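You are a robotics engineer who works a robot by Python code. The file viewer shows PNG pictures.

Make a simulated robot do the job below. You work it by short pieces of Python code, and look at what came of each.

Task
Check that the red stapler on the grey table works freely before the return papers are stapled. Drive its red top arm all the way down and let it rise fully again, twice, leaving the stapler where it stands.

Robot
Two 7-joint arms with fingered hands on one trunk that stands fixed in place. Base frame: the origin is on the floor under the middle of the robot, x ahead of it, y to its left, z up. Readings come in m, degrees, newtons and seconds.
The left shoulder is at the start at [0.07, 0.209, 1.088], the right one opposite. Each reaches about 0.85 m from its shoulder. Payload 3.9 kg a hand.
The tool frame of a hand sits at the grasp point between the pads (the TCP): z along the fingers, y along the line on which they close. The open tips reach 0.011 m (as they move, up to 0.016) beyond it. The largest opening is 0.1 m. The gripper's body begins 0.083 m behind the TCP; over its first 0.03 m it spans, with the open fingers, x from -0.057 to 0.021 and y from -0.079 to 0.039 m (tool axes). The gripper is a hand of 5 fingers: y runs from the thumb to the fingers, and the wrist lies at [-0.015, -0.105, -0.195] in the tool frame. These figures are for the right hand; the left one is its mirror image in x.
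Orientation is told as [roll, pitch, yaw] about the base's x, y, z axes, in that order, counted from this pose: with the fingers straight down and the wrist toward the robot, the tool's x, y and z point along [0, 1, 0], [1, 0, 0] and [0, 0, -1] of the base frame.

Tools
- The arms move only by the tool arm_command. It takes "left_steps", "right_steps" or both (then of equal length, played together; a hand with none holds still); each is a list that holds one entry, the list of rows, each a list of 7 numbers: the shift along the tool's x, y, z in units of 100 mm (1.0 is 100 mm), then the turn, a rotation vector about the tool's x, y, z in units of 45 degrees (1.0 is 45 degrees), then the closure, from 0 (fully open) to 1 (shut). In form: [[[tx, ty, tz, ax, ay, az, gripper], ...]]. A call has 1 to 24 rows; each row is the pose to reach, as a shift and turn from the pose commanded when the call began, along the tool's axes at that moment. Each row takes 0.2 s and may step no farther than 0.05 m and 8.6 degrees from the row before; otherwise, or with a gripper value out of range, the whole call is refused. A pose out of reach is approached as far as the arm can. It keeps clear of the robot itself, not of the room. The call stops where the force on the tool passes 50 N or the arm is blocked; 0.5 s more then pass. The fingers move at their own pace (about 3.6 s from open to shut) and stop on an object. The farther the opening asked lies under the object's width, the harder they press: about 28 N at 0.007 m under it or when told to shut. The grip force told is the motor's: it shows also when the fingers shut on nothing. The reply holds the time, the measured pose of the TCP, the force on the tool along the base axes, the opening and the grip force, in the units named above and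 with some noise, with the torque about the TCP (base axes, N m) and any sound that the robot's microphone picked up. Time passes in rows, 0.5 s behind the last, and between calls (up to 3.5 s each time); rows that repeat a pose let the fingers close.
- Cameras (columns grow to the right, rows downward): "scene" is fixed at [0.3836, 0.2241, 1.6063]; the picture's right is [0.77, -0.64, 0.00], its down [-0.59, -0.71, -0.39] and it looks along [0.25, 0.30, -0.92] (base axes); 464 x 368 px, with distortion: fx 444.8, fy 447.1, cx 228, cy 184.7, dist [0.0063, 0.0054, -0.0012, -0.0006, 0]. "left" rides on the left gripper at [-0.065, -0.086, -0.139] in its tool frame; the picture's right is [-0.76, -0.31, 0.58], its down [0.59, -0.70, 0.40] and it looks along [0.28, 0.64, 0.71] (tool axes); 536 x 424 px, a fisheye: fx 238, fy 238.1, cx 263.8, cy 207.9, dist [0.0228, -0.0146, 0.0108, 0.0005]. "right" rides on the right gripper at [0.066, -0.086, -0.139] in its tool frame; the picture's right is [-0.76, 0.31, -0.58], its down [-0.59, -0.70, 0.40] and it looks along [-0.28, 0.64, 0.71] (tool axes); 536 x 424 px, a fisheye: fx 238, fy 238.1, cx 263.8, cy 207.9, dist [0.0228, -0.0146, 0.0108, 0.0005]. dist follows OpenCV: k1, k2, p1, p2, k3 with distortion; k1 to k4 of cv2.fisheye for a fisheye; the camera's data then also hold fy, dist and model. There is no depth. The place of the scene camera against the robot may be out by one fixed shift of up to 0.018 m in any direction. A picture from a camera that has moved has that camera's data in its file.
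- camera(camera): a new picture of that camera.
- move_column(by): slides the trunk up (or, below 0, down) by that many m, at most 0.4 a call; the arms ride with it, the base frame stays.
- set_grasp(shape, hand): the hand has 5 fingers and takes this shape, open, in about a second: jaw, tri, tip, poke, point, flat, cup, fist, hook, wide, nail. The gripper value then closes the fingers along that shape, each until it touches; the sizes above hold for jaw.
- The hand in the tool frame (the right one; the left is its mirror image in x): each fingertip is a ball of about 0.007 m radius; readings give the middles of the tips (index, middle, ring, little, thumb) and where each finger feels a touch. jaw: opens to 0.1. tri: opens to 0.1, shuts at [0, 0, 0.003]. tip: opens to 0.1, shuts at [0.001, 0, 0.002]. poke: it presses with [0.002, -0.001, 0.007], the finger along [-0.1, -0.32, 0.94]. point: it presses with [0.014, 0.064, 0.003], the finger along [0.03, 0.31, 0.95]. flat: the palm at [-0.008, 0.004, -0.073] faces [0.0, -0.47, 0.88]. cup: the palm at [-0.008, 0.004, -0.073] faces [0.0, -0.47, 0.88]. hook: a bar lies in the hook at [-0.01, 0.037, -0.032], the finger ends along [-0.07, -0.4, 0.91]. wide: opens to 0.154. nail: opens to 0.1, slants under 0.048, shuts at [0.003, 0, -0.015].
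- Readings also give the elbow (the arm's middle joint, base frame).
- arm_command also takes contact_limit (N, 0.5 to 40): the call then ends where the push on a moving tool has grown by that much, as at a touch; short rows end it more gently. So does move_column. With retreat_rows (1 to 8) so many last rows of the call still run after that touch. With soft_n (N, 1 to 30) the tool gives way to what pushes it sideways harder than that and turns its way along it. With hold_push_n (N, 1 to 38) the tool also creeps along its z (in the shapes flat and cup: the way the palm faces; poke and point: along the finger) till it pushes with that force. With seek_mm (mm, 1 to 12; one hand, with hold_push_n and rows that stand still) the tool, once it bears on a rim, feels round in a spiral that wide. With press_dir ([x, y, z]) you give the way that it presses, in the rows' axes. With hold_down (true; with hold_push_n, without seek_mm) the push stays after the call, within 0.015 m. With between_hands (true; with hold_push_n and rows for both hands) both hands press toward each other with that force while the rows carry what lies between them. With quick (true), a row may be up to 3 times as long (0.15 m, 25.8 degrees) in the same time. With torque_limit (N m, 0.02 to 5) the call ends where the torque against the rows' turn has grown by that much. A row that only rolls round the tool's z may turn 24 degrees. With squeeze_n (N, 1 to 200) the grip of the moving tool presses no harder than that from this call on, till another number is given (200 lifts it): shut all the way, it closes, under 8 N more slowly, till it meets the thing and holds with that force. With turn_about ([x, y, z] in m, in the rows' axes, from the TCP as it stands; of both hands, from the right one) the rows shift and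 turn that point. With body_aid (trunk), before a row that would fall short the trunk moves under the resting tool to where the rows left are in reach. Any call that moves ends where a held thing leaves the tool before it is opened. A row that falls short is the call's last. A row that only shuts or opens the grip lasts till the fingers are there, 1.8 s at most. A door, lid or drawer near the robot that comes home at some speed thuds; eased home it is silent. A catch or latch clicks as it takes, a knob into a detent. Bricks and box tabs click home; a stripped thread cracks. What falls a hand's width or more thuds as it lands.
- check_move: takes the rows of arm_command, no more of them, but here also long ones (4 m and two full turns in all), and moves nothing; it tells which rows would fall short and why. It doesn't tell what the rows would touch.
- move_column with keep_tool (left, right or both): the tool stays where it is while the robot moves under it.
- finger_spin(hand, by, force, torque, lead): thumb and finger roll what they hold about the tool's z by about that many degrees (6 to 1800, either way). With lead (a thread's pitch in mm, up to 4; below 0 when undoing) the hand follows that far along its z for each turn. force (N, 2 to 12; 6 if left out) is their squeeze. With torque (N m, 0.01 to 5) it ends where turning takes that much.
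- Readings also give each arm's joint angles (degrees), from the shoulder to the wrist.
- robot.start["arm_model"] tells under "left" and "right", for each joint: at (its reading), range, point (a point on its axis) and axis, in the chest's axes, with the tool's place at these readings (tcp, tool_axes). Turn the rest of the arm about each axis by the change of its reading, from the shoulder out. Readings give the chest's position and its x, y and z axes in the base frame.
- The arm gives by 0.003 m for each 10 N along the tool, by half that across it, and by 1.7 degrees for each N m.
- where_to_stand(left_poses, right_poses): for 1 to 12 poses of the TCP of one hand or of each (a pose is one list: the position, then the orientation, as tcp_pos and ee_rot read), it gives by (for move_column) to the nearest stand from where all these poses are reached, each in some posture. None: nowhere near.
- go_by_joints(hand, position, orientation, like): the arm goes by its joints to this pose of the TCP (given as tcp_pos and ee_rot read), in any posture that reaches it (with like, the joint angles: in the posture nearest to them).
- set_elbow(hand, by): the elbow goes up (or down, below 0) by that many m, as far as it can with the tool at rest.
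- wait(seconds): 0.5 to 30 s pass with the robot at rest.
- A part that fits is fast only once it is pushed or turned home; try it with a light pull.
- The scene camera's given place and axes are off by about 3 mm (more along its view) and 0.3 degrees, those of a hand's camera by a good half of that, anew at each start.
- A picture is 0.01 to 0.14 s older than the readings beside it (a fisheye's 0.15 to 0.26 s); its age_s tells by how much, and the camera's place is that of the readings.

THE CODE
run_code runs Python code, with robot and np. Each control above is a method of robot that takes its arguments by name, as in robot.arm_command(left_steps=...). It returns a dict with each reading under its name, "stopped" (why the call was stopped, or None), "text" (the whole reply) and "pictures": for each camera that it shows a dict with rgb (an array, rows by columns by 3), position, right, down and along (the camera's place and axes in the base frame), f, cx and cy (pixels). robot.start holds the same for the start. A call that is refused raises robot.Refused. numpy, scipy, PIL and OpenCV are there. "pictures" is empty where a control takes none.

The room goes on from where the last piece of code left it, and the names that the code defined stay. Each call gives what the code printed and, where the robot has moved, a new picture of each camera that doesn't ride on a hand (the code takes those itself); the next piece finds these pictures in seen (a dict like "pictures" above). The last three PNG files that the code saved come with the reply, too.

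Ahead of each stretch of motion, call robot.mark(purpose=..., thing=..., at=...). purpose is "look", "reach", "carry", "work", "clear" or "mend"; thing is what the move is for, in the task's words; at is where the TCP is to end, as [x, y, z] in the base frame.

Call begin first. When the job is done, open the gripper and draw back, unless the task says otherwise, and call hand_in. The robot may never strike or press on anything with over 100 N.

Request:
begin()

```text
The code runs in /workdir/runs/start0.
t: 0.0
left_tcp_pos: [0.4234, 0.5378, 1.0451]
left_ee_rot: [0.1, 0.0, -0.1]
left_ft_force: [1.3, -0.8, -0.2]
left_ft_torque: [-0.01, 0.0, 0.02]
left_opening: 0.0998
left_grasp_force: 0.0
left_shape: jaw
left_fingertips: [[-0.0065, 0.0556, -0.0001], [0.0111, 0.0567, 0.0043], [0.0287, 0.0576, -0.0006], [0.0434, 0.0542, -0.0212], [0.0, -0.0583, 0.0032]]
left_joint angles: [151.5, 1.5, -66.8, 99.5, -134.0, 76.0, 68.0]
left_elbow: [0.2157, 0.2427, 1.3337]
right_tcp_pos: [0.5327, 0.1538, 0.9959]
right_ee_rot: [0.0, -0.1, 42.3]
right_ft_force: [0.5, -0.1, 0.1]
right_ft_torque: [-0.01, 0.02, -0.02]
right_opening: 0.0999
right_grasp_force: 0.2
right_shape: jaw
right_fingertips: [[0.0064, 0.0549, 0.0002], [-0.0108, 0.0572, 0.0038], [-0.0282, 0.057, -0.0001], [-0.0437, 0.0534, -0.0217], [0.0002, -0.0579, 0.0029]]
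right_joint angles: [146.7, -7.1, 41.3, 86.9, -16.6, -31.8, 17.6]
right_elbow: [0.2442, -0.154, 1.3116]
trunk travel left (down, up): [-0.729, 0.111]
chest position: [0.001, 0.0004, 1.0868]
chest axes: [[1.0, 0.0, 0.0], [0.0, 1.0, 0.0], [0.0, 0.0, 1.0]]
at 0 s; pictures: scene
```

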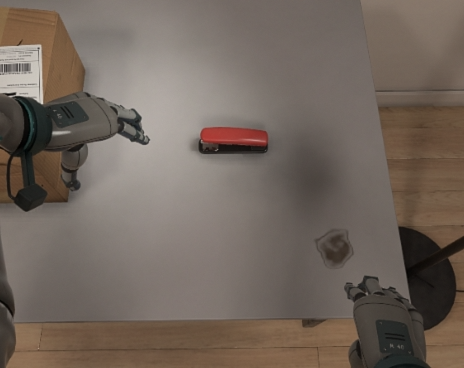

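```python
from PIL import Image
import cv2
print(robot.start.keys())
print(robot.start['arm_model'])
P={}
for c in ['scene','left','right']:
    r=robot.camera(camera=c)
    p=r['pictures'][c]; P[c]=p
    print(c,{k:v for k,v in p.items() if k!='rgb'})
im=Image.fromarray(P['scene']['rgb']).crop((180,100,290,180)).resize((1100,800),Image.BICUBIC); im.save('s.png')
for c in ['left','right']:
    Image.fromarray(P[c]['rgb']).resize((1072,848),Image.BICUBIC).save(c+'.png')
```

```text
dict_keys(['stopped', 'text', 't', 'left_tcp_pos', 'left_ee_rot', 'left_ft_force', 'left_ft_torque', 'left_opening', 'left_grasp_force', 'left_shape', 'left_fingertips', 'left_joint angles', 'left_elbow', 'right_tcp_pos', 'right_ee_rot', 'right_ft_force', 'right_ft_torque', 'right_opening', 'right_grasp_force', 'right_shape', 'right_fingertips', 'right_joint angles', 'right_elbow', 'trunk travel left (down, up)', 'chest position', 'chest axes', 'pictures', 'arm_model'])
{'left': {'at': [151.47, 1.46, -66.79, 99.45, -133.95, 75.98, 67.96], 'range': [[-66.0, 170.0], [-23.0, 147.0], [-147.0, 147.0], [2.0, 144.0], [-164.0, 164.0], [-164.0, 164.0], [-172.0, 172.0]], 'point': [[0.07, 0.1395, 0.0], [0.07, 0.2087, 0.0], [0.1113, 0.2109, 0.0759], [0.2175, 0.2433, 0.2469], [0.2603, 0.3458, 0.2338], [0.318, 0.5525, 0.1536], [0.3512, 0.5525, 0.1097]], 'axis': [[0.0, -1.0, 0.0], [-0.8786, 0.0, 0.4775], [-0.4774, -0.0255, -0.8783], [-0.8123, 0.394, 0.4301], [-0.2522, -0.9021, 0.3502], [-0.9422, -0.3241, -0.0851], [-0.6028, -0.0004, 0.7979]], 'slides': [False, False, False, False, False, False, False], 'tcp': [0.4235, 0.5376, -0.0412], 'tool_axes': [[0.0007, 1.0, 0.001], [1.0, -0.0007, 0.0012], [0.0012, 0.001, -1.0]]}, 'right': {'at': [146.72, -7.08, 41.32, 86.89, -16.61, -31.83, 17.57], 'range': [[-66.0, 170.0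], [-23.0, 147.0], [-147.0, 147.0], [2.0, 144.0], [-164.0, 164.0], [-164.0, 164.0], [-172.0, 172.0]], 'point': [[0.07, -0.1395, 0.0], [0.07, -0.2088, 0.0], [0.1171, -0.1981, 0.0717], [0.2442, -0.1538, 0.2248], [0.3254, -0.08, 0.2033], [0.4655, 0.0715, 0.1038], [0.49, 0.0938, 0.0599]], 'axis': [[0.0, -1.0, 0.0], [0.836, 0.0, -0.5488], [0.5446, 0.1232, 0.8296], [-0.6028, 0.7453, 0.285], [0.6119, 0.661, -0.4344], [0.933, -0.2662, -0.2422], [0.4446, 0.4059, -0.7985]], 'slides': [False, False, False, False, False, False, False], 'tcp': [0.5331, 0.1535, -0.0911], 'tool_axes': [[-0.674, 0.7387, 0.0002], [0.7387, 0.674, 0.0002], [0.0, 0.0003, -1.0]]}}
scene {'position': array([0.3836, 0.2241, 1.6063]), 'right': array([ 0.7664, -0.6423,  0.    ]), 'down': array([-0.5919, -0.7062, -0.3885]), 'along': array([ 0.2496,  0.2978, -0.9214]), 'f': 444.8, 'cx': 228.0, 'cy': 184.7, 'fy': 447.1, 'dist': array([ 0.0063,  0.0054, -0.0012, -0.0006,  0.    ]), 'model': 'radial', 'age_s': 0.091}
left {'position': array([0.3372, 0.472 , 1.1856]), 'right': array([-0.3067, -0.7567, -0.5774]), 'down': array([-0.7018,  0.5895, -0.3998]), 'along': array([ 0.6429,  0.2826, -0.7119]), 'f': 238.0, 'cx': 263.8, 'cy': 207.9, 'fy': 238.1, 'dist': array([ 0.0228, -0.0146,  0.0108,  0.0005]), 'model': 'fisheye', 'age_s': 0.179}
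right {'position': array([0.4263, 0.1453, 1.1346]), 'right': array([ 0.7366, -0.353 ,  0.5769]), 'down': array([-0.1231, -0.9088, -0.3988]), 'along': array([ 0.665 ,  0.2228, -0.7129]), 'f': 238.0, 'cx': 263.8, 'cy': 207.9, 'fy': 238.1, 'dist': array([ 0.0228, -0.0146,  0.0108,  0.0005]), 'model': 'fisheye', 'age_s': 0.215}
at 0 s; pictures: s.png, left.png, right.png
```

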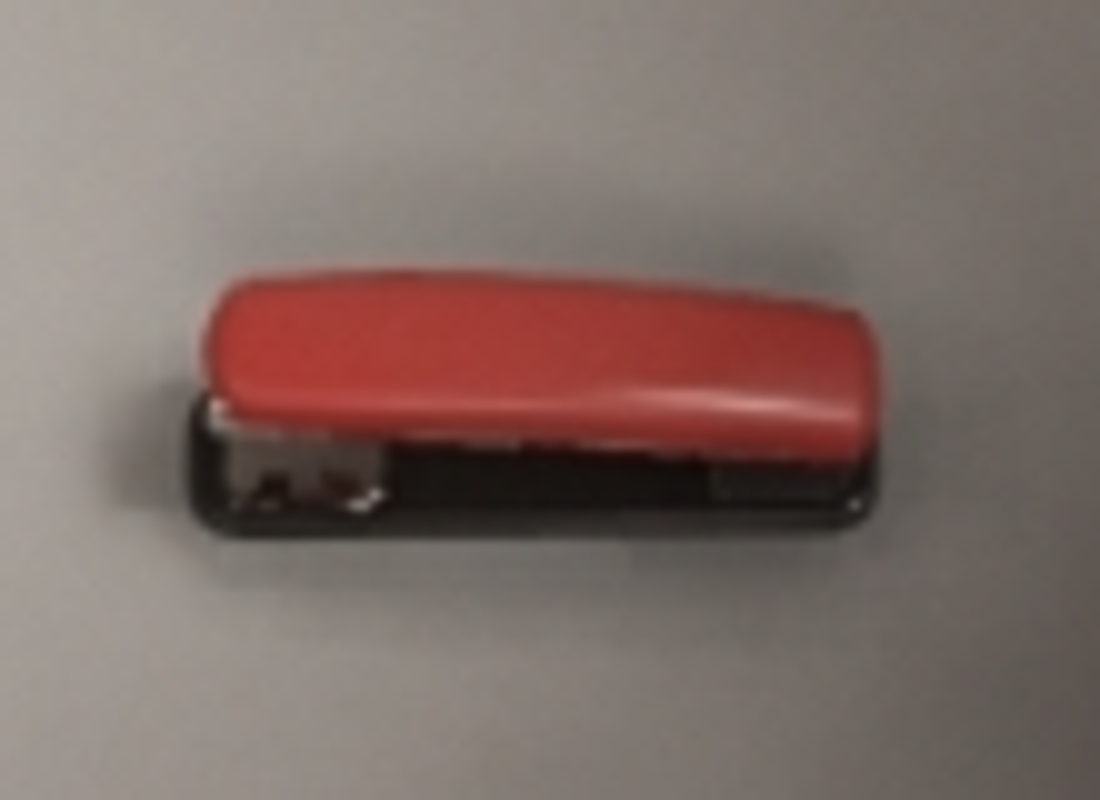

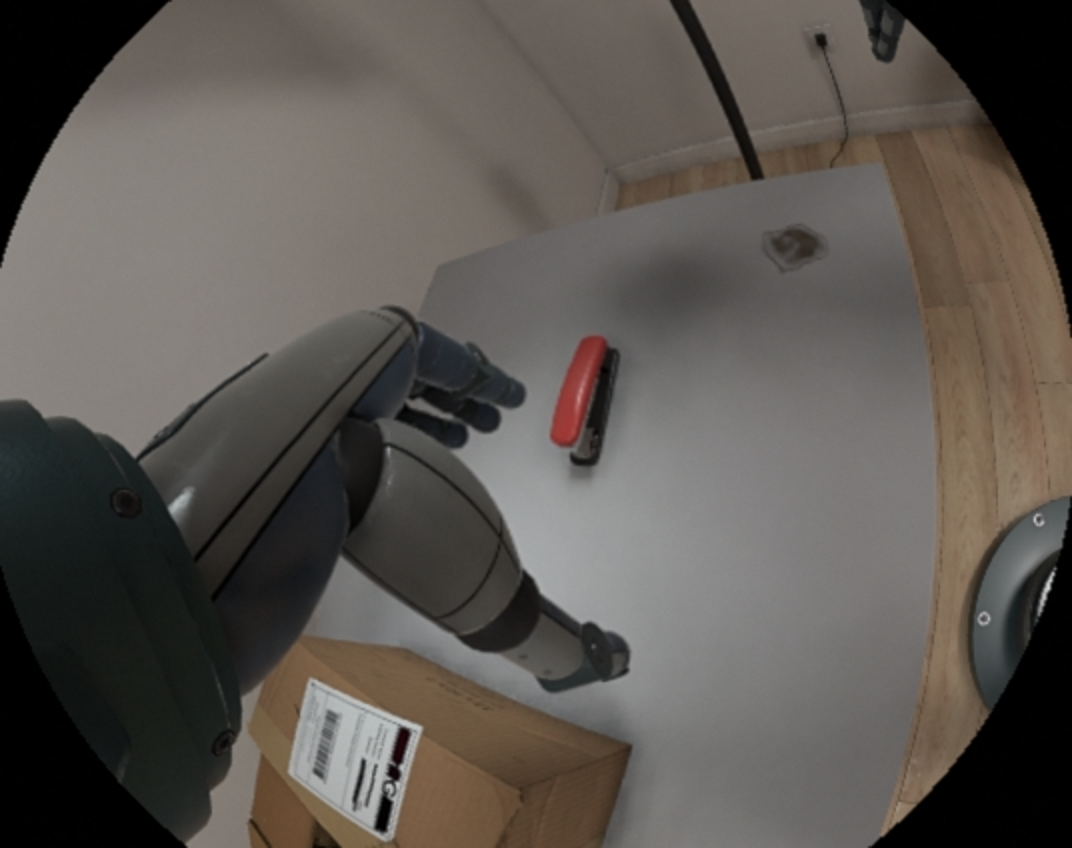

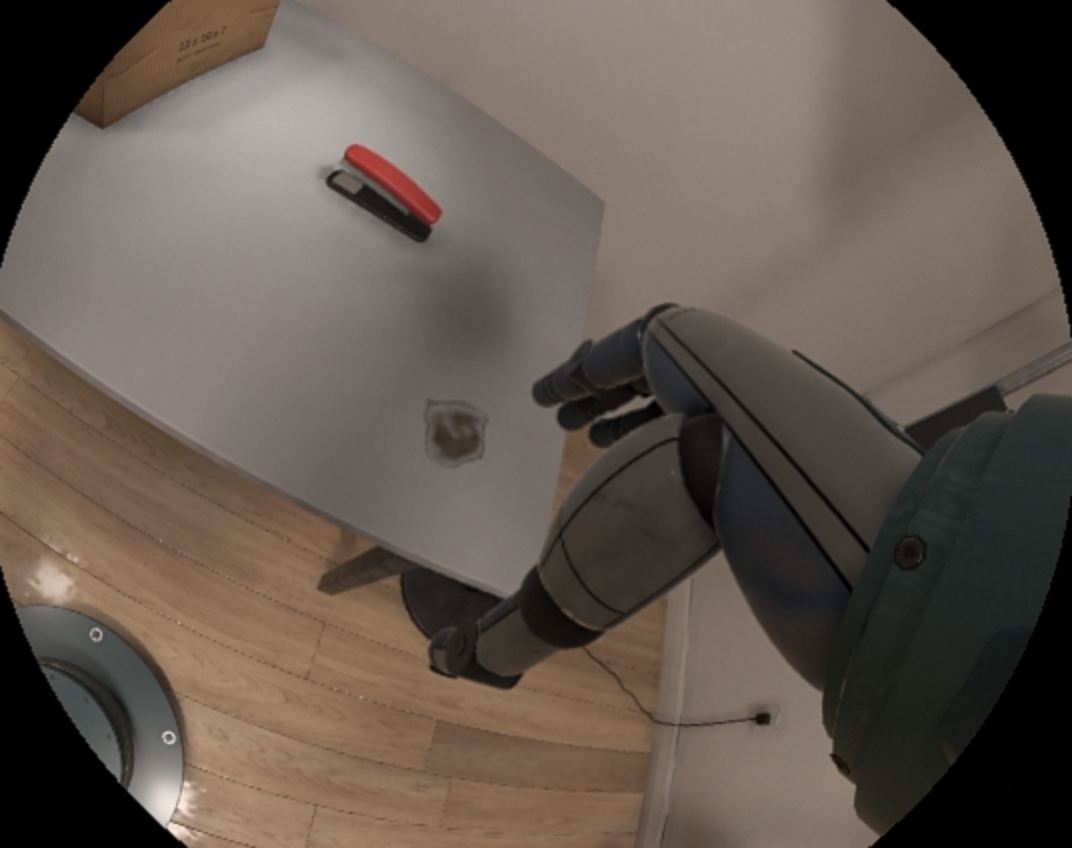

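```python
def avg(c,n=6):
    ps=[robot.camera(camera=c)['pictures'][c] for _ in range(n)]
    p=dict(ps[-1]); p['rgb']=np.mean([q['rgb'].astype(float) for q in ps],0).round().astype(np.uint8); return p
for c in ['scene','left','right']: P[c]=avg(c)
def crop(p,box,k,name,g=0.75):
    a=((p['rgb']/255.)**g*255).astype(np.uint8)
    Image.fromarray(a).crop(box).resize(((box[2]-box[0])*k,(box[3]-box[1])*k),Image.BICUBIC).save(name)
crop(P['scene'],(190,110,280,170),10,'s.png')
crop(P['left'],(255,160,335,240),10,'left.png')
crop(P['right'],(150,60,235,130),10,'right.png')
```

```text
at 0 s; pictures: s.png, left.png, right.png
```

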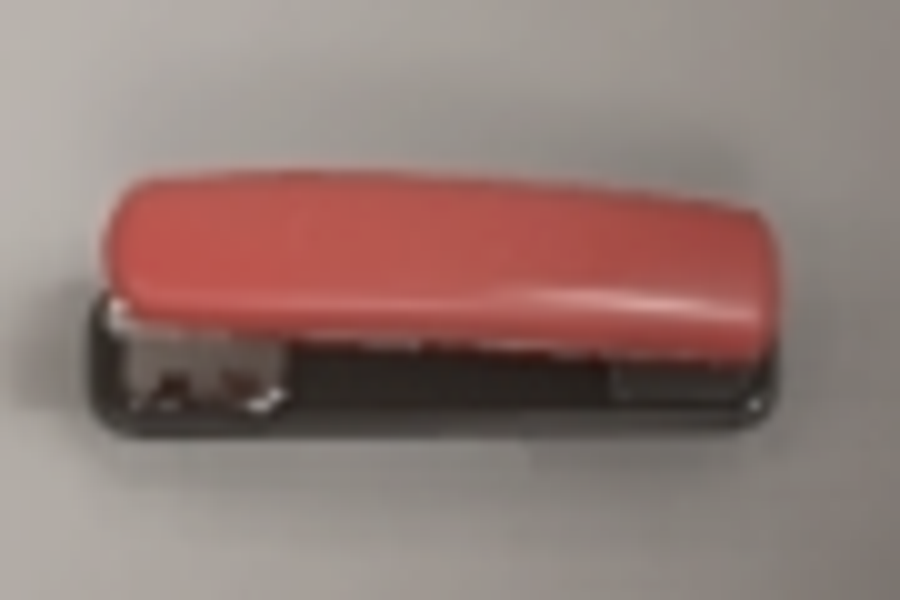

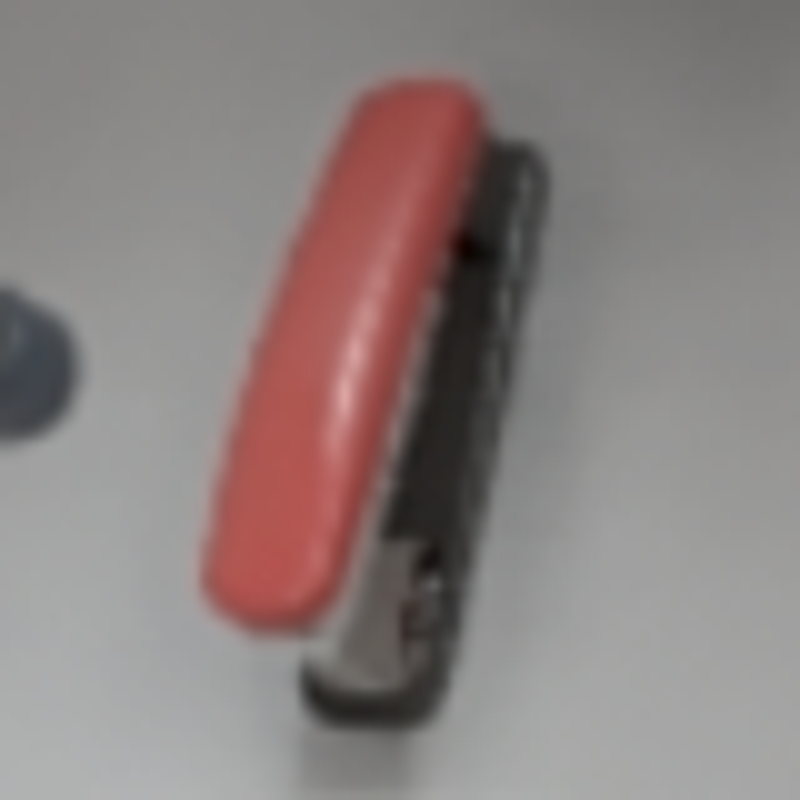

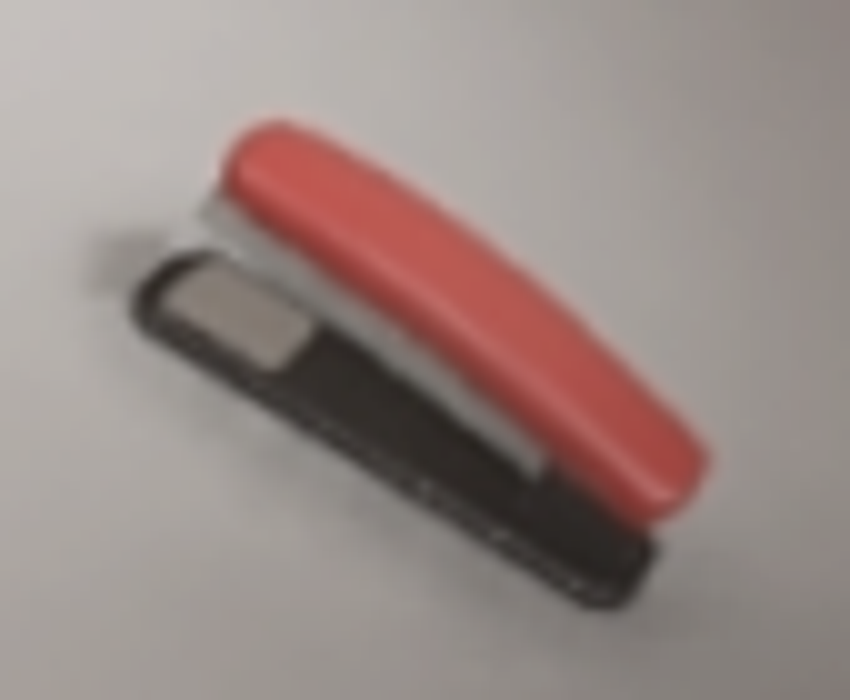

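```python
from scipy.spatial.transform import Rotation as Rot
def KK(p): return np.array([[p['f'],0,p['cx']],[0,p['fy'],p['cy']],[0,0,1.]])
def RR(p): return np.array([p['right'],p['down'],p['along']]).T
def ray(p,uv):
    a=np.array([[uv]],float)
    n=(cv2.fisheye.undistortPoints(a,KK(p),np.array(p['dist'])) if p['model']=='fisheye' else cv2.undistortPoints(a,KK(p),np.array(p['dist'])))[0,0]
    d=RR(p)@np.array([n[0],n[1],1]); return np.array(p['position']),d/np.linalg.norm(d)
def proj(p,X):
    X=np.atleast_2d(X); Y=(X-p['position'])@RR(p)
    if p['model']=='fisheye': return cv2.fisheye.projectPoints(Y[None],np.zeros(3),np.zeros(3),KK(p),np.array(p['dist']))[0].reshape(-1,2)
    return cv2.projectPoints(Y,np.zeros(3),np.zeros(3),KK(p),np.array(p['dist']))[0].reshape(-1,2)
def tri(rs):
    A=sum(np.eye(3)-np.outer(d,d) for o,d in rs); b=sum((np.eye(3)-np.outer(d,d))@o for o,d in rs)
    X=np.linalg.solve(A,b); return X,[round(float(np.linalg.norm(np.cross(X-o,d))),4) for o,d in rs]
def onz(p,uv,z):
    o,d=ray(p,uv); return o+d*(z-o[2])/d[2]
off={'scene':(190,110),'left':(255,160),'right':(150,60)}
def cz(c,u,v): return (off[c][0]+u/10-.5,off[c][1]+v/10-.5)
F={'anvil near-rear':dict(scene=(285,410),left=(445,548),right=(278,372)),
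'anvil near-front':dict(scene=(128,408),left=(415,690),right=(160,305)),
'red front':dict(scene=(115,245),left=(262,605),right=(245,145)),
'red rear':dict(scene=(772,275),left=(425,80),right=(690,480)),
'base rear near':dict(scene=(765,425),left=(545,155),right=(610,608)),
'base front near':dict(scene=(100,430),left=(440,715),right=(135,320)),
}
for k,f in F.items():
    print(k,*tri([ray(P[c],cz(c,*f[c])) for c in f]), tri([ray(P[c],cz(c,*f[c])) for c in ['left','right']]))
G={'stain':dict(scene=(335,248),left=(397,122.5),right=(227.5,216)),
'box corner':dict(scene=(68,202),left=(315.5,372.5),right=(51.5,63.5)),
'far corner':dict(left=(219,132.5),right=(302,101.5))}
for k,f in G.items(): print(k,*tri([ray(P[c],f[c]) for c in f]),tri([ray(P[c],f[c]) for c in ['left','right']]))
def redmask(p):
    a=p['rgb'].astype(float); return (a[...,0]>1.6*a[...,1])&(a[...,0]>1.6*a[...,2])&(a[...,0]>60)&(a[...,1]<1.3*a[...,2])
rs={}
for c in P:
    m=redmask(P[c]); n,l,st,ce=cv2.connectedComponentsWithStats(m.astype(np.uint8)); i=1+np.argmax(st[1:,4]); print(c,st[i],ce[i]); rs[c]=ray(P[c],ce[i])
print(tri(list(rs.values())),tri([rs['left'],rs['right']]))
```

```text
anvil near-rear [0.64371485 0.57105081 0.76073243] [0.003, 0.0025, 0.0017] (array([0.64040699, 0.56932689, 0.76312337]), [0.0009, 0.0009])
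anvil near-front [0.61770151 0.59268433 0.76017263] [0.0038, 0.0024, 0.0025] (array([0.61377805, 0.59019247, 0.76313215]), [0.0003, 0.0003])
red front [0.62581786 0.60185252 0.80591259] [0.0044, 0.0027, 0.0035] (array([0.62093812, 0.59761963, 0.80938526]), [0.0008, 0.0008])
red rear [0.72913726 0.51498206 0.79352936] [0.0047, 0.0033, 0.0034] (array([0.72235317, 0.51149556, 0.79755829]), [0.0004, 0.0004])
base rear near [0.72053193 0.50357342 0.75730853] [0.0035, 0.0025, 0.0024] (array([0.71565372, 0.50168242, 0.7605427 ]), [0.0003, 0.0003])
base front near [0.61200867 0.59280049 0.75511753] [0.0038, 0.0033, 0.0015] (array([0.60846722, 0.58925702, 0.75810904]), [0.0007, 0.0007])
stain [0.68467279 0.25982639 0.753855  ] [0.0047, 0.0034, 0.0023] (array([0.67968303, 0.25911539, 0.75714201]), [0.0001, 0.0001])
box corner [0.333972   0.67827807 0.75733642] [0.0055, 0.0047, 0.0008] (array([0.33109353, 0.67906238, 0.75645153]), [0.0019, 0.0019])
far corner [1.20250172 0.69088418 0.75251276] [0.0017, 0.0017] (array([1.20250172, 0.69088418, 0.75251276]), [0.0017, 0.0017])
scene [ 200  127   68   19 1076] [233.97769517 136.02881041]
left [275 168  29  55 782] [288.49488491 194.86956522]
right [172  72  49  41 636] [196.56603774  91.17610063]
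(array([0.68051961, 0.56309   , 0.79233077]), [0.0032, 0.0023, 0.0022]) (array([0.67663055, 0.56146481, 0.79480188]), [0.0008, 0.0008])
at 0 s; pictures: none, as the robot has not moved
```

```python
R0=np.array([[0,1,0],[1,0,0],[0,0,-1.]]).T
def Rm(rpy): return Rot.from_euler('xyz',rpy,degrees=True).as_matrix()@R0
def rpy(R): return Rot.from_matrix(R@R0.T).as_euler('xyz',degrees=True)
# scene camera shift from features seen by both hand cameras
A=[];b=[]
for f,conv in [(v,True) for v in F.values()]+[(G['stain'],False),(G['box corner'],False)]:
    g={c:(cz(c,*f[c]) if conv else f[c]) for c in f}
    X,_=tri([ray(P[c],g[c]) for c in ['left','right']]); o,d=ray(P['scene'],g['scene']); M=np.eye(3)-np.outer(d,d); A.append(M); b.append(M@(X-o))
sh=np.linalg.lstsq(np.vstack(A),np.hstack(b),rcond=None)[0]; print('scene shift',sh)
PS=dict(P['scene']); PS['position']=P['scene']['position']+sh
fr=np.array([0.6209,0.5976,0]); u=np.array([0.7224-0.6209,0.5115-0.5976,0]); u/=np.linalg.norm(u); w=np.array([-u[1],u[0],0]); print(u,w)
cams=[PS,P['left'],P['right']]
from scipy.ndimage import map_coordinates
def redness(p):
    a=p['rgb'].astype(float); return a[...,0]-(a[...,1]+a[...,2])/2
for s in [0,0.01,0.02,0.03,0.05,0.07,0.1,0.12]:
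    ww,zz=np.meshgrid(np.arange(-.03,.03,.0005),np.arange(.76,.84,.0005))
    X=fr+s*u+ww.reshape(-1,1)*w+zz.reshape(-1,1)*np.array([0,0,1])
    ok=np.ones(len(X),bool)
    for p in cams:
        q=proj(p,X); ok&=map_coordinates(redness(p),[q[:,1],q[:,0]],order=1)>45
    if ok.any(): 
        W=ww.ravel()[ok];Z=zz.ravel()[ok]; print(s,W.min().round(4),W.max().round(4),W.mean().round(4),Z.min().round(4),Z.max().round(4),Z.mean().round(4))
fd=np.array([0.1,-0.32,0.94]); fd/=np.linalg.norm(fd); tipT=np.array([-0.002,-0.001,0.007])
def Rpoke(yaw):
    R=Rm([0,0,yaw]); a=R@fd; t=np.array([0,0,-1.]); ax=np.cross(a,t); return Rot.from_rotvec(ax/np.linalg.norm(ax)*np.arccos(a@t)).as_matrix()@R
def rows_to(p0,Ra,poses,g=0):
    return [[*(Ra.T@(p-p0)/0.1),*(Rot.from_matrix(Ra.T@R).as_rotvec(degrees=True)/45),g] for p,R in poses]
press=fr+0.02*u; press[2]=0.817
p0=np.array(robot.start['left_tcp_pos']); Ra=Rm(robot.start['left_ee_rot'])
for yaw in [0,15,30,45]:
    R=Rpoke(yaw)
    poses=[(press+[0,0,dz]-R@tipT,R) for dz in (0.035,0,-0.04)]
    print(yaw,rpy(R),robot.check_move(left_steps=[rows_to(p0,Ra,poses)])['text'])
```

```text
scene shift [-7.51233510e-03 -2.60622785e-03 -8.79933485e-05]
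[ 0.76258775 -0.64688478  0.        ] [0.64688478 0.76258775 0.        ]
0 -0.0115 0.0135 0.0015 0.7975 0.816 0.8071
0.01 -0.03 0.0295 0.0031 0.77 0.8365 0.8046
0.02 -0.03 0.0295 0.0021 0.769 0.8395 0.8059
0.03 -0.03 0.0295 0.002 0.768 0.8395 0.8057
0.05 -0.03 0.0295 0.0019 0.767 0.8395 0.8052
0.07 -0.03 0.0295 0.0019 0.765 0.8395 0.8033
0.1 -0.03 0.0295 0.0022 0.76 0.8365 0.7981
0.12 -0.0205 0.0295 0.006 0.76 0.817 0.7904
0 [ -6.07245641 -18.70175031   1.00085184] every row is in reach
left fingertips at the last pose, as now bent (base frame): [[0.687, 0.582, 0.803], [0.691, 0.599, 0.799], [0.691, 0.616, 0.801], [0.68, 0.633, 0.818], [0.581, 0.586, 0.764]]
15 [ -6.07245641 -18.70175031  16.00085184] every row is in reach
left fingertips at the last pose, as now bent (base frame): [[0.686, 0.595, 0.803], [0.685, 0.612, 0.799], [0.68, 0.629, 0.801], [0.666, 0.643, 0.818], [0.583, 0.572, 0.764]]
30 [ -6.07245641 -18.70175031  31.00085184] every row is in reach
left fingertips at the last pose, as now bent (base frame): [[0.682, 0.608, 0.803], [0.676, 0.624, 0.798], [0.668, 0.639, 0.801], [0.65, 0.648, 0.818], [0.588, 0.558, 0.764]]
45 [ -6.07245641 -18.70175031  46.00085184] every row is in reach
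left fingertips at the last pose, as now bent (base frame): [[0.674, 0.619, 0.803], [0.665, 0.633, 0.798], [0.652, 0.645, 0.801], [0.633, 0.65, 0.818], [0.597, 0.546, 0.764]]
at 0 s; pictures: scene
```

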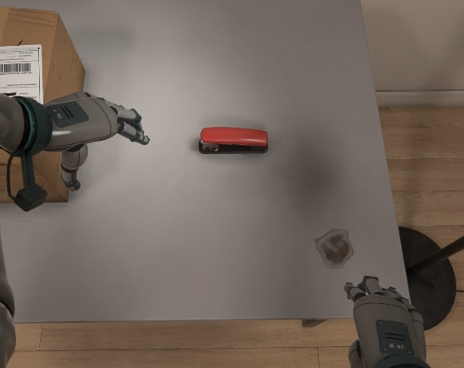

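```python
for uv in [(160,305),(218,263),(318,322),(278,372)]:
    X=onz(P['right'],cz('right',*uv),0.763); print(((X-fr)@u).round(4),((X-fr)@w).round(4))
press=fr+0.02*u+0.001*w; press[2]=0.817
Rp=Rpoke(30); hover=press+[0,0,0.03]-Rp@tipT
robot.mark(purpose='reach',thing='red top arm of the stapler',at=hover.tolist())
r=robot.set_grasp(shape='poke',hand='left'); print(r['text'])
print((np.array(r['left_fingertips'])@Rp.T).round(4))
p=robot.camera(camera='left')['pictures']['left']; Image.fromarray(p['rgb']).resize((1072,848),Image.BICUBIC).save('left.png')
```

```text
-0.0006 -0.0098
0.001 0.0163
0.0311 0.0176
0.0335 -0.0075
t: 1.6
left_tcp_pos: [0.4232, 0.5378, 1.0451]
left_ee_rot: [0.1, 0.0, -0.1]
left_ft_force: [0.0, -0.2, 0.1]
left_ft_torque: [0.02, 0.03, 0.0]
left_opening: 0.0
left_grasp_force: 0.1
left_shape: poke
left_fingertips: [[-0.0019, 0.008, 0.0025], [0.0096, -0.0099, -0.0279], [0.0242, -0.0143, -0.0338], [0.0373, -0.0129, -0.04], [-0.0118, 0.0004, -0.0356]]
left_joint angles: [151.5, 1.5, -66.8, 99.5, -133.9, 76.0, 68.0]
left_elbow: [0.2157, 0.2427, 1.3337]
right_tcp_pos: [0.5327, 0.1539, 0.9959]
right_ee_rot: [0.0, -0.1, 42.3]
right_ft_force: [0.4, 0.1, -0.4]
right_ft_torque: [-0.01, 0.01, 0.02]
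right_opening: 0.0999
right_grasp_force: 0.1
right_shape: jaw
right_fingertips: [[0.0064, 0.0549, 0.0002], [-0.0108, 0.0572, 0.0038], [-0.0282, 0.057, -0.0001], [-0.0437, 0.0534, -0.0217], [0.0002, -0.0579, 0.0029]]
right_joint angles: [146.7, -7.1, 41.3, 86.9, -16.6, -31.8, 17.6]
right_elbow: [0.2442, -0.154, 1.3116]
trunk travel left (down, up): [-0.729, 0.111]
chest position: [0.0009, 0.0004, 1.0868]
chest axes: [[1.0, 0.0, 0.0001], [0.0, 1.0, 0.0], [-0.0001, 0.0, 1.0]]
[[ 0.0082  0.0024  0.0004]
 [-0.0218  0.0015  0.0221]
 [-0.0344  0.0116  0.0248]
 [-0.0416  0.0232  0.0298]
 [-0.0056 -0.0127  0.0348]]
at 2 s; pictures: scene, left.png
```

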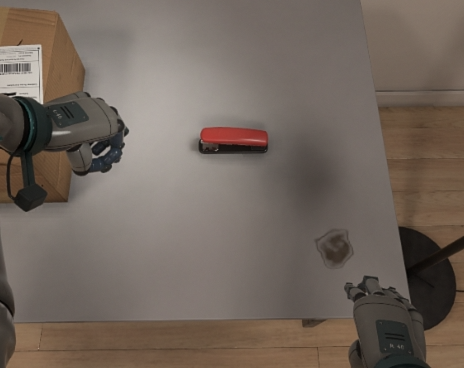

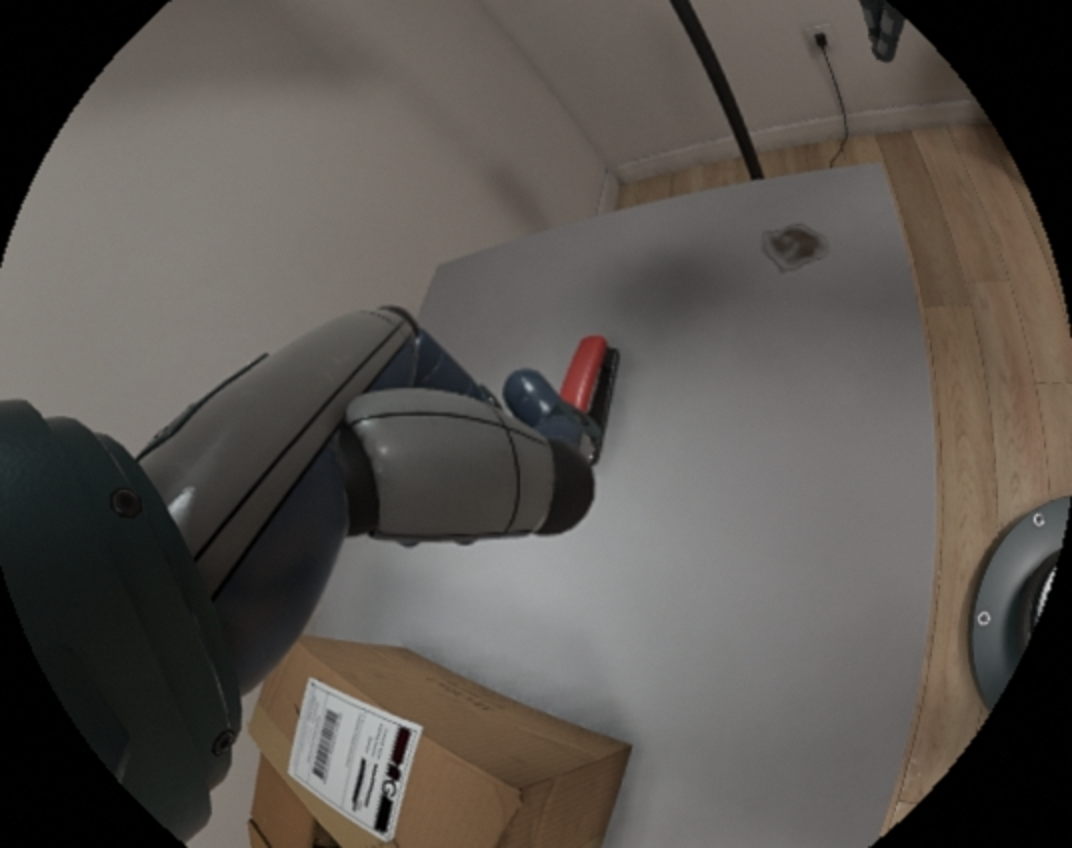

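```python
from scipy.spatial.transform import Slerp
ballT=np.array([-0.0019,0.0065,0.0025])
press=fr+0.02*u+0.002*w; press[2]=0.817
Rp=Rpoke(15); hover=press+[0,0,0.025+0.007]-Rp@ballT
p0=np.array(r['left_tcp_pos']); Ra=Rm(r['left_ee_rot'])
def arc(p0,Ra,pc,p1,Rb,n):
    sl=Slerp([0,1],Rot.from_matrix([Ra,Rb])); out=[]
    for i in range(1,n+1):
        t=i/n; s=t*t*(3-2*t)
        out.append(((1-s)**2*p0+2*s*(1-s)*pc+s*s*p1,sl(s).as_matrix()))
    return out
rows=rows_to(p0,Ra,arc(p0,Ra,hover+[-0.03,-0.007,0.11],hover,Rp,12))
print(robot.check_move(left_steps=[rows])['text'])
robot.mark(purpose='reach',thing='red top arm of the stapler',at=hover.tolist())
r=robot.arm_command(left_steps=[rows]); print(r['text'])
cmd=hover.copy()
def tipw(r): return np.array(r['left_tcp_pos'])+Rm(r['left_ee_rot'])@np.array(r['left_fingertips'][0])
print(hover,tipw(r))
H={c:avg(c,4) for c in ['scene','left','right']}
crop(H['scene'],(170,90,280,170),9,'s.png')
Image.fromarray(H['left']['rgb']).resize((1072,848),Image.BICUBIC).save('left.png')
crop(H['right'],(135,30,235,130),9,'right.png')
```

```text
every row is in reach
left fingertips at the last pose, as now bent (base frame): [[0.639, 0.586, 0.851], [0.61, 0.593, 0.873], [0.601, 0.606, 0.876], [0.597, 0.618, 0.88], [0.622, 0.576, 0.885]]
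t: 4.4
left_tcp_pos: [0.6322, 0.587, 0.8507]
left_ee_rot: [-6.4, -18.8, 16.0]
left_ft_force: [0.3, 0.5, -0.7]
left_ft_torque: [-0.02, 0.02, 0.0]
left_opening: 0.0
left_grasp_force: 0.0
left_shape: poke
left_fingertips: [[-0.0031, 0.0019, 0.0006], [0.009, -0.0123, -0.0319], [0.0242, -0.0159, -0.041], [0.0341, -0.0161, -0.0479], [-0.0061, -0.0024, -0.0388]]
left_joint angles: [116.6, 23.5, -39.6, 69.2, -80.1, 46.7, 65.5]
left_elbow: [0.3099, 0.341, 1.1815]
right_tcp_pos: [0.5328, 0.154, 0.9959]
right_ee_rot: [0.0, -0.1, 42.3]
right_ft_force: [-0.1, 0.2, -0.3]
right_ft_torque: [-0.03, 0.0, -0.02]
right_opening: 0.0999
right_grasp_force: 0.0
right_shape: jaw
right_fingertips: [[0.0064, 0.0549, 0.0002], [-0.0108, 0.0572, 0.0038], [-0.0282, 0.057, -0.0001], [-0.0437, 0.0534, -0.0217], [0.0002, -0.0579, 0.0029]]
right_joint angles: [146.7, -7.1, 41.3, 86.9, -16.6, -31.8, 17.6]
right_elbow: [0.2442, -0.154, 1.3116]
left joints allow a turn about the tool's z of: [50.0, -110.0]
trunk travel left (down, up): [-0.729, 0.111]
chest position: [0.001, 0.0005, 1.087]
chest axes: [[1.0, 0.0, 0.0], [0.0, 1.0, -0.0001], [0.0, 0.0001, 1.0]]
[0.63022928 0.58635875 0.84908016] [0.63487421 0.58449241 0.85107497]
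at 4 s; pictures: scene, s.png, left.png, right.png
```

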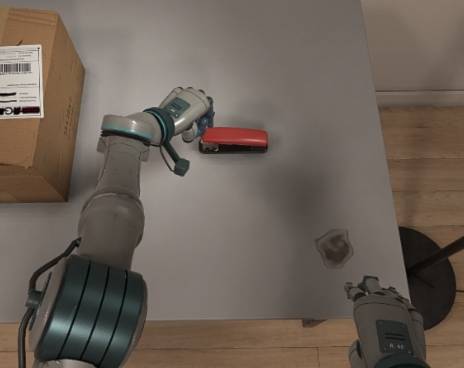

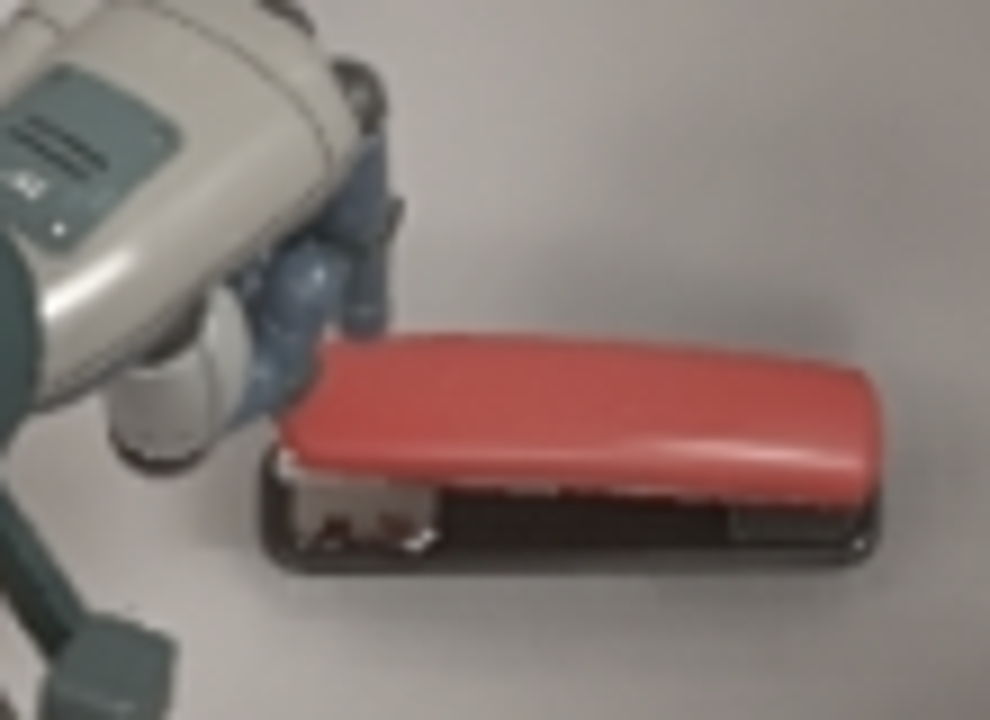

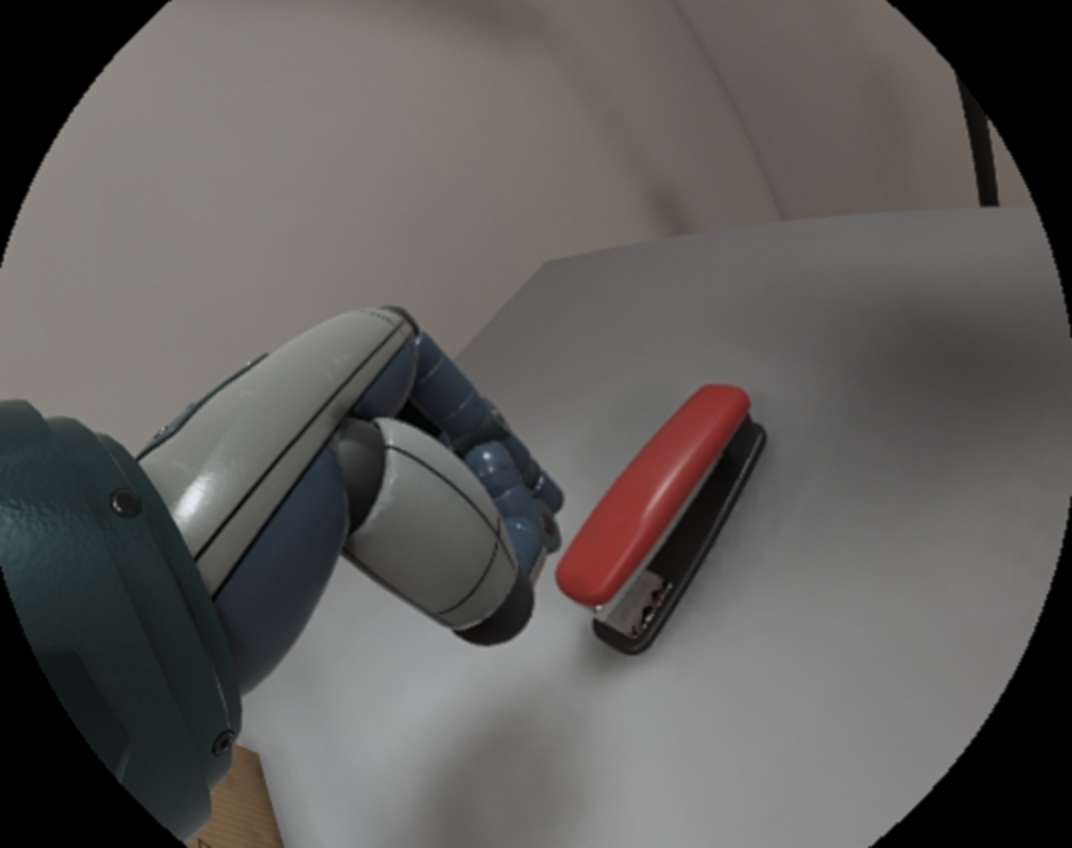

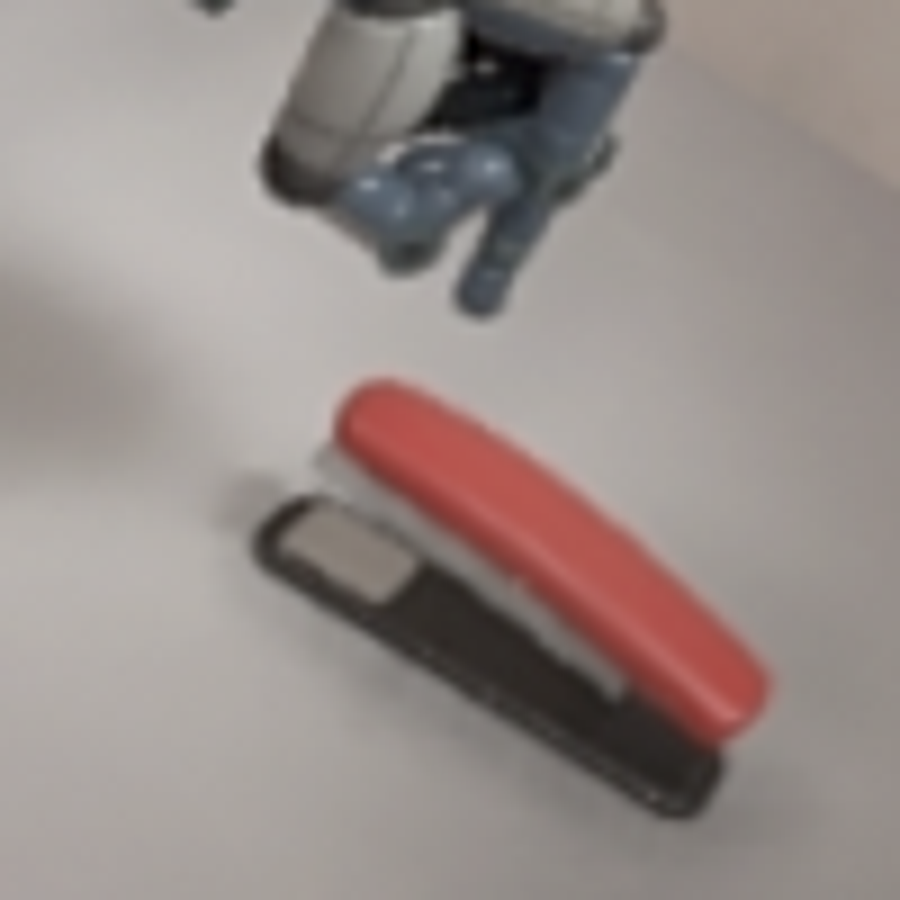

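```python
from scipy.optimize import least_squares
def contour(p,kind):
    k=6; q=proj(p,fr+0.06*u+[0,0,0.79])[0]
    x0,y0=max(0,int(q[0])-85),max(0,int(q[1])-85); a=p['rgb'][y0:y0+190,x0:x0+170].astype(np.float32)
    a=cv2.resize(a,None,fx=k,fy=k,interpolation=cv2.INTER_CUBIC)
    m=(a[...,0]-(a[...,1]+a[...,2])/2)>42
    cs,_=cv2.findContours(m.astype(np.uint8),cv2.RETR_EXTERNAL,cv2.CHAIN_APPROX_NONE)
    c=max(cs,key=lambda c: cv2.pointPolygonTest(c,(float((q[0]-x0)*k),float((q[1]-y0)*k)),True) if cv2.contourArea(c)>3000 else -1e9)[:,0][::5]
    return (c+.5)/k-.5+[x0,y0]
views=[PS,P['left'],P['right'],H['left']]
ang=np.linspace(0,2*np.pi,72,endpoint=False); D=np.c_[np.cos(ang),np.sin(ang)]
obs=[]
for p in views:
    c=contour(p,'red'); d=np.array([ray(p,q)[1] for q in c]); z=d.mean(0); z/=np.linalg.norm(z); x=np.cross(z,[0,0,1]); x/=np.linalg.norm(x); B=np.c_[x,np.cross(z,x),z]
    e=d@B; obs.append((p['position'],B,((e[:,:2]/e[:,2:])@D.T).max(0),p['f']))
def model(x):
    s0,s1,w0,th,a,zt0,zt1,zt2,zb0,zb1,e1,e2=x[:12]
    T,A=np.meshgrid(np.sin(np.linspace(-np.pi/2,np.pi/2,61)),np.linspace(0,2*np.pi,48,endpoint=False))
    sc=(1-np.abs(T)**e2+1e-9)**(1/3); sp=lambda v:np.sign(v)*np.abs(v)**(2/e1)
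    zt=zt0+zt1*T+zt2*T*T; zb=zb0+zb1*T
    S=(s0+s1)/2+T*(s1-s0)/2; W=w0+th*T+a*sc*sp(np.cos(A)); Z=(zt+zb)/2+(zt-zb)/2*sc*sp(np.sin(A))
    return fr+S.reshape(-1,1)*u+W.reshape(-1,1)*w+Z.reshape(-1,1)*np.array([0,0,1])
def res(x):
    X=model(x); o=[]
    for i,(c,B,h,f) in enumerate(obs):
        dc=x[12+3*i:15+3*i]; e=(X-c-dc)@B; o.append((((e[:,:2]/e[:,2:])@D.T).max(0)-h)*f); o.append(dc/[0.006,0.002,0.002,0.0015][i]*2)
    return np.concatenate(o)
x0=np.r_[-.003,.137,.002,0,.016,.818,-.007,-.005,.79,-.009,3,10,np.zeros(12)]
so=least_squares(res,x0,x_scale=np.r_[[.001]*10,1,1,[.001]*12]); print(so.x.round(4),np.sqrt(np.mean(so.fun**2)))
rr=robot.camera(camera='left'); print(rr['text'])
t=tipw(r); print('tip',(t-fr)@u,(t-fr)@w,t[2])
crop(H['left'],(250,180,400,340),6,'left.png')
im=np.array(Image.open('left.png'))
for X,col in [(t,(0,255,0)),([t[0],t[1],0.817],(255,255,0)),([t[0],t[1],0.763],(0,255,255))]:
    q=(proj(H['left'],np.array(X))[0]+.5-[250,180])*6; cv2.circle(im,tuple(int(v) for v in q),4,col,-1)
Image.fromarray(im).save('left.png')
```

```text
[-2.10000e-03  1.36900e-01  3.20000e-03  1.50000e-03  1.76000e-02
  8.12400e-01 -8.10000e-03 -7.30000e-03  7.88100e-01 -9.50000e-03
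  2.22760e+00  1.08616e+01  9.00000e-04 -0.00000e+00 -2.70000e-03
 -6.00000e-04 -6.00000e-04 -7.00000e-04  3.00000e-04 -1.20000e-03
 -1.00000e-03  1.00000e-04  1.00000e-03  1.10000e-03] 0.2742170807135932
taken
tip 0.01913566021709703 -0.0009559854246836472 0.8510749731665148
at 4 s; pictures: left.png
```

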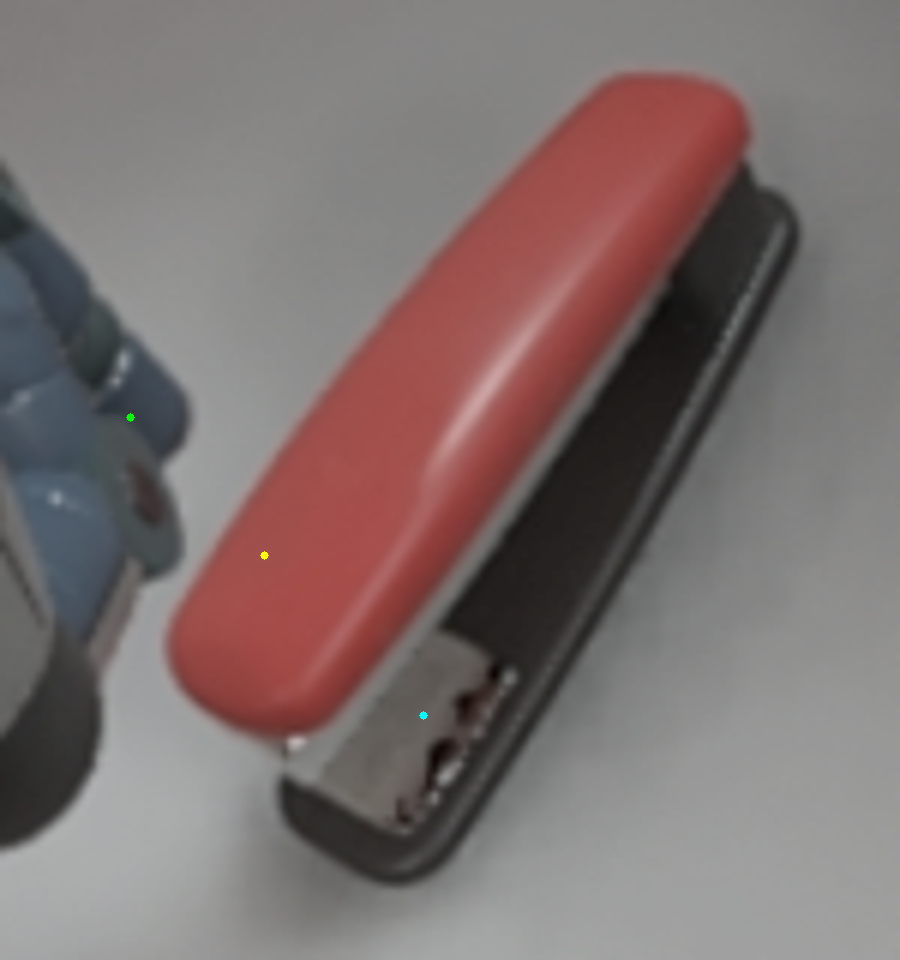

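```python
Z=np.array([0,0,1.])
def short(r):
    t=tipw(r); print('t',r['t'],'stop',r['stopped'],'| tcp',r['left_tcp_pos'],r['left_ee_rot'],'F',r['left_ft_force'],'tip s,w,z',round((t-fr)@u,4),round((t-fr)@w,4),round(t[2],4),r['left_fingertips'][0])
ballT=np.array([-0.003,0.002,0.0006])
def at(d):  # TCP for the ball d below first touch
    dd=min(max(d,0),0.022); s=0.021-(0.33*dd-4.5*dd*dd)
    return fr+s*u+0.0015*w+Z*(0.8215-d)-Rp@ballT
p0=np.array(r['left_tcp_pos']); Rc=Rm(r['left_ee_rot'])
ds=list(np.arange(-0.025,0.0001,0.005))+[0.004,0.008,0.011]+list(np.arange(0.013,0.038,0.002))
rows=rows_to(p0,Rp,[(at(d),Rp) for d in ds])
robot.mark(purpose='work',thing='red top arm of the stapler',at=at(0.02).tolist())
r=robot.arm_command(left_steps=[rows],contact_limit=25); print(r['text']); short(r)
def look():
    H={c:avg(c,3) for c in ['scene','left','right']}
    crop(H['scene'],(170,90,280,170),9,'s.png')
    crop(H['left'],(230,150,400,330),5,'left.png')
    crop(H['right'],(135,30,235,130),9,'right.png'); return H
D1=look()
```

```text
t: 9.0
left_tcp_pos: [0.6281, 0.5916, 0.7976]
left_ee_rot: [-6.5, -19.8, 16.0]
left_ft_force: [-2.2, 0.9, 19.8]
left_ft_torque: [-0.1, -0.14, 0.0]
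left_opening: 0.0
left_grasp_force: 0.0
left_shape: poke
left_fingertips: [[-0.0031, 0.0019, 0.0006], [0.009, -0.0123, -0.0319], [0.0242, -0.0159, -0.041], [0.0341, -0.0161, -0.0479], [-0.0061, -0.0024, -0.0388]]
left_touch: [[-0.0049, 0.0047, 0.0083], -, -, -, -]
left_joint angles: [107.9, 27.2, -34.8, 63.8, -73.6, 47.1, 59.2]
left_elbow: [0.3139, 0.3556, 1.1439]
right_tcp_pos: [0.5301, 0.1514, 0.9976]
right_ee_rot: [-0.1, -0.1, 42.4]
right_ft_force: [0.1, 0.3, 0.3]
right_ft_torque: [0.0, -0.03, 0.01]
right_opening: 0.0999
right_grasp_force: 0.0
right_shape: jaw
right_fingertips: [[0.0064, 0.0549, 0.0002], [-0.0108, 0.0572, 0.0038], [-0.0282, 0.057, -0.0001], [-0.0437, 0.0534, -0.0217], [0.0002, -0.0579, 0.0029]]
right_joint angles: [146.7, -7.1, 41.3, 86.9, -16.6, -31.7, 17.6]
right_elbow: [0.2462, -0.1534, 1.3124]
left joints allow a turn about the tool's z of: [40.0, -110.0]
trunk travel left (down, up): [-0.729, 0.111]
chest position: [-0.0029, -0.002, 1.0879]
chest axes: [[1.0, 0.0001, 0.003], [-0.0001, 1.0, 0.0021], [-0.003, -0.0021, 1.0]]
heard: thud
t 9.0 stop None | tcp [0.6281, 0.5916, 0.7976] [-6.5, -19.8, 16.0] F [-2.2, 0.9, 19.8] tip s,w,z 0.013 -0.0001 0.798 [-0.0031, 0.0019, 0.0006]
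at 9 s; pictures: scene, s.png, left.png, right.png
```

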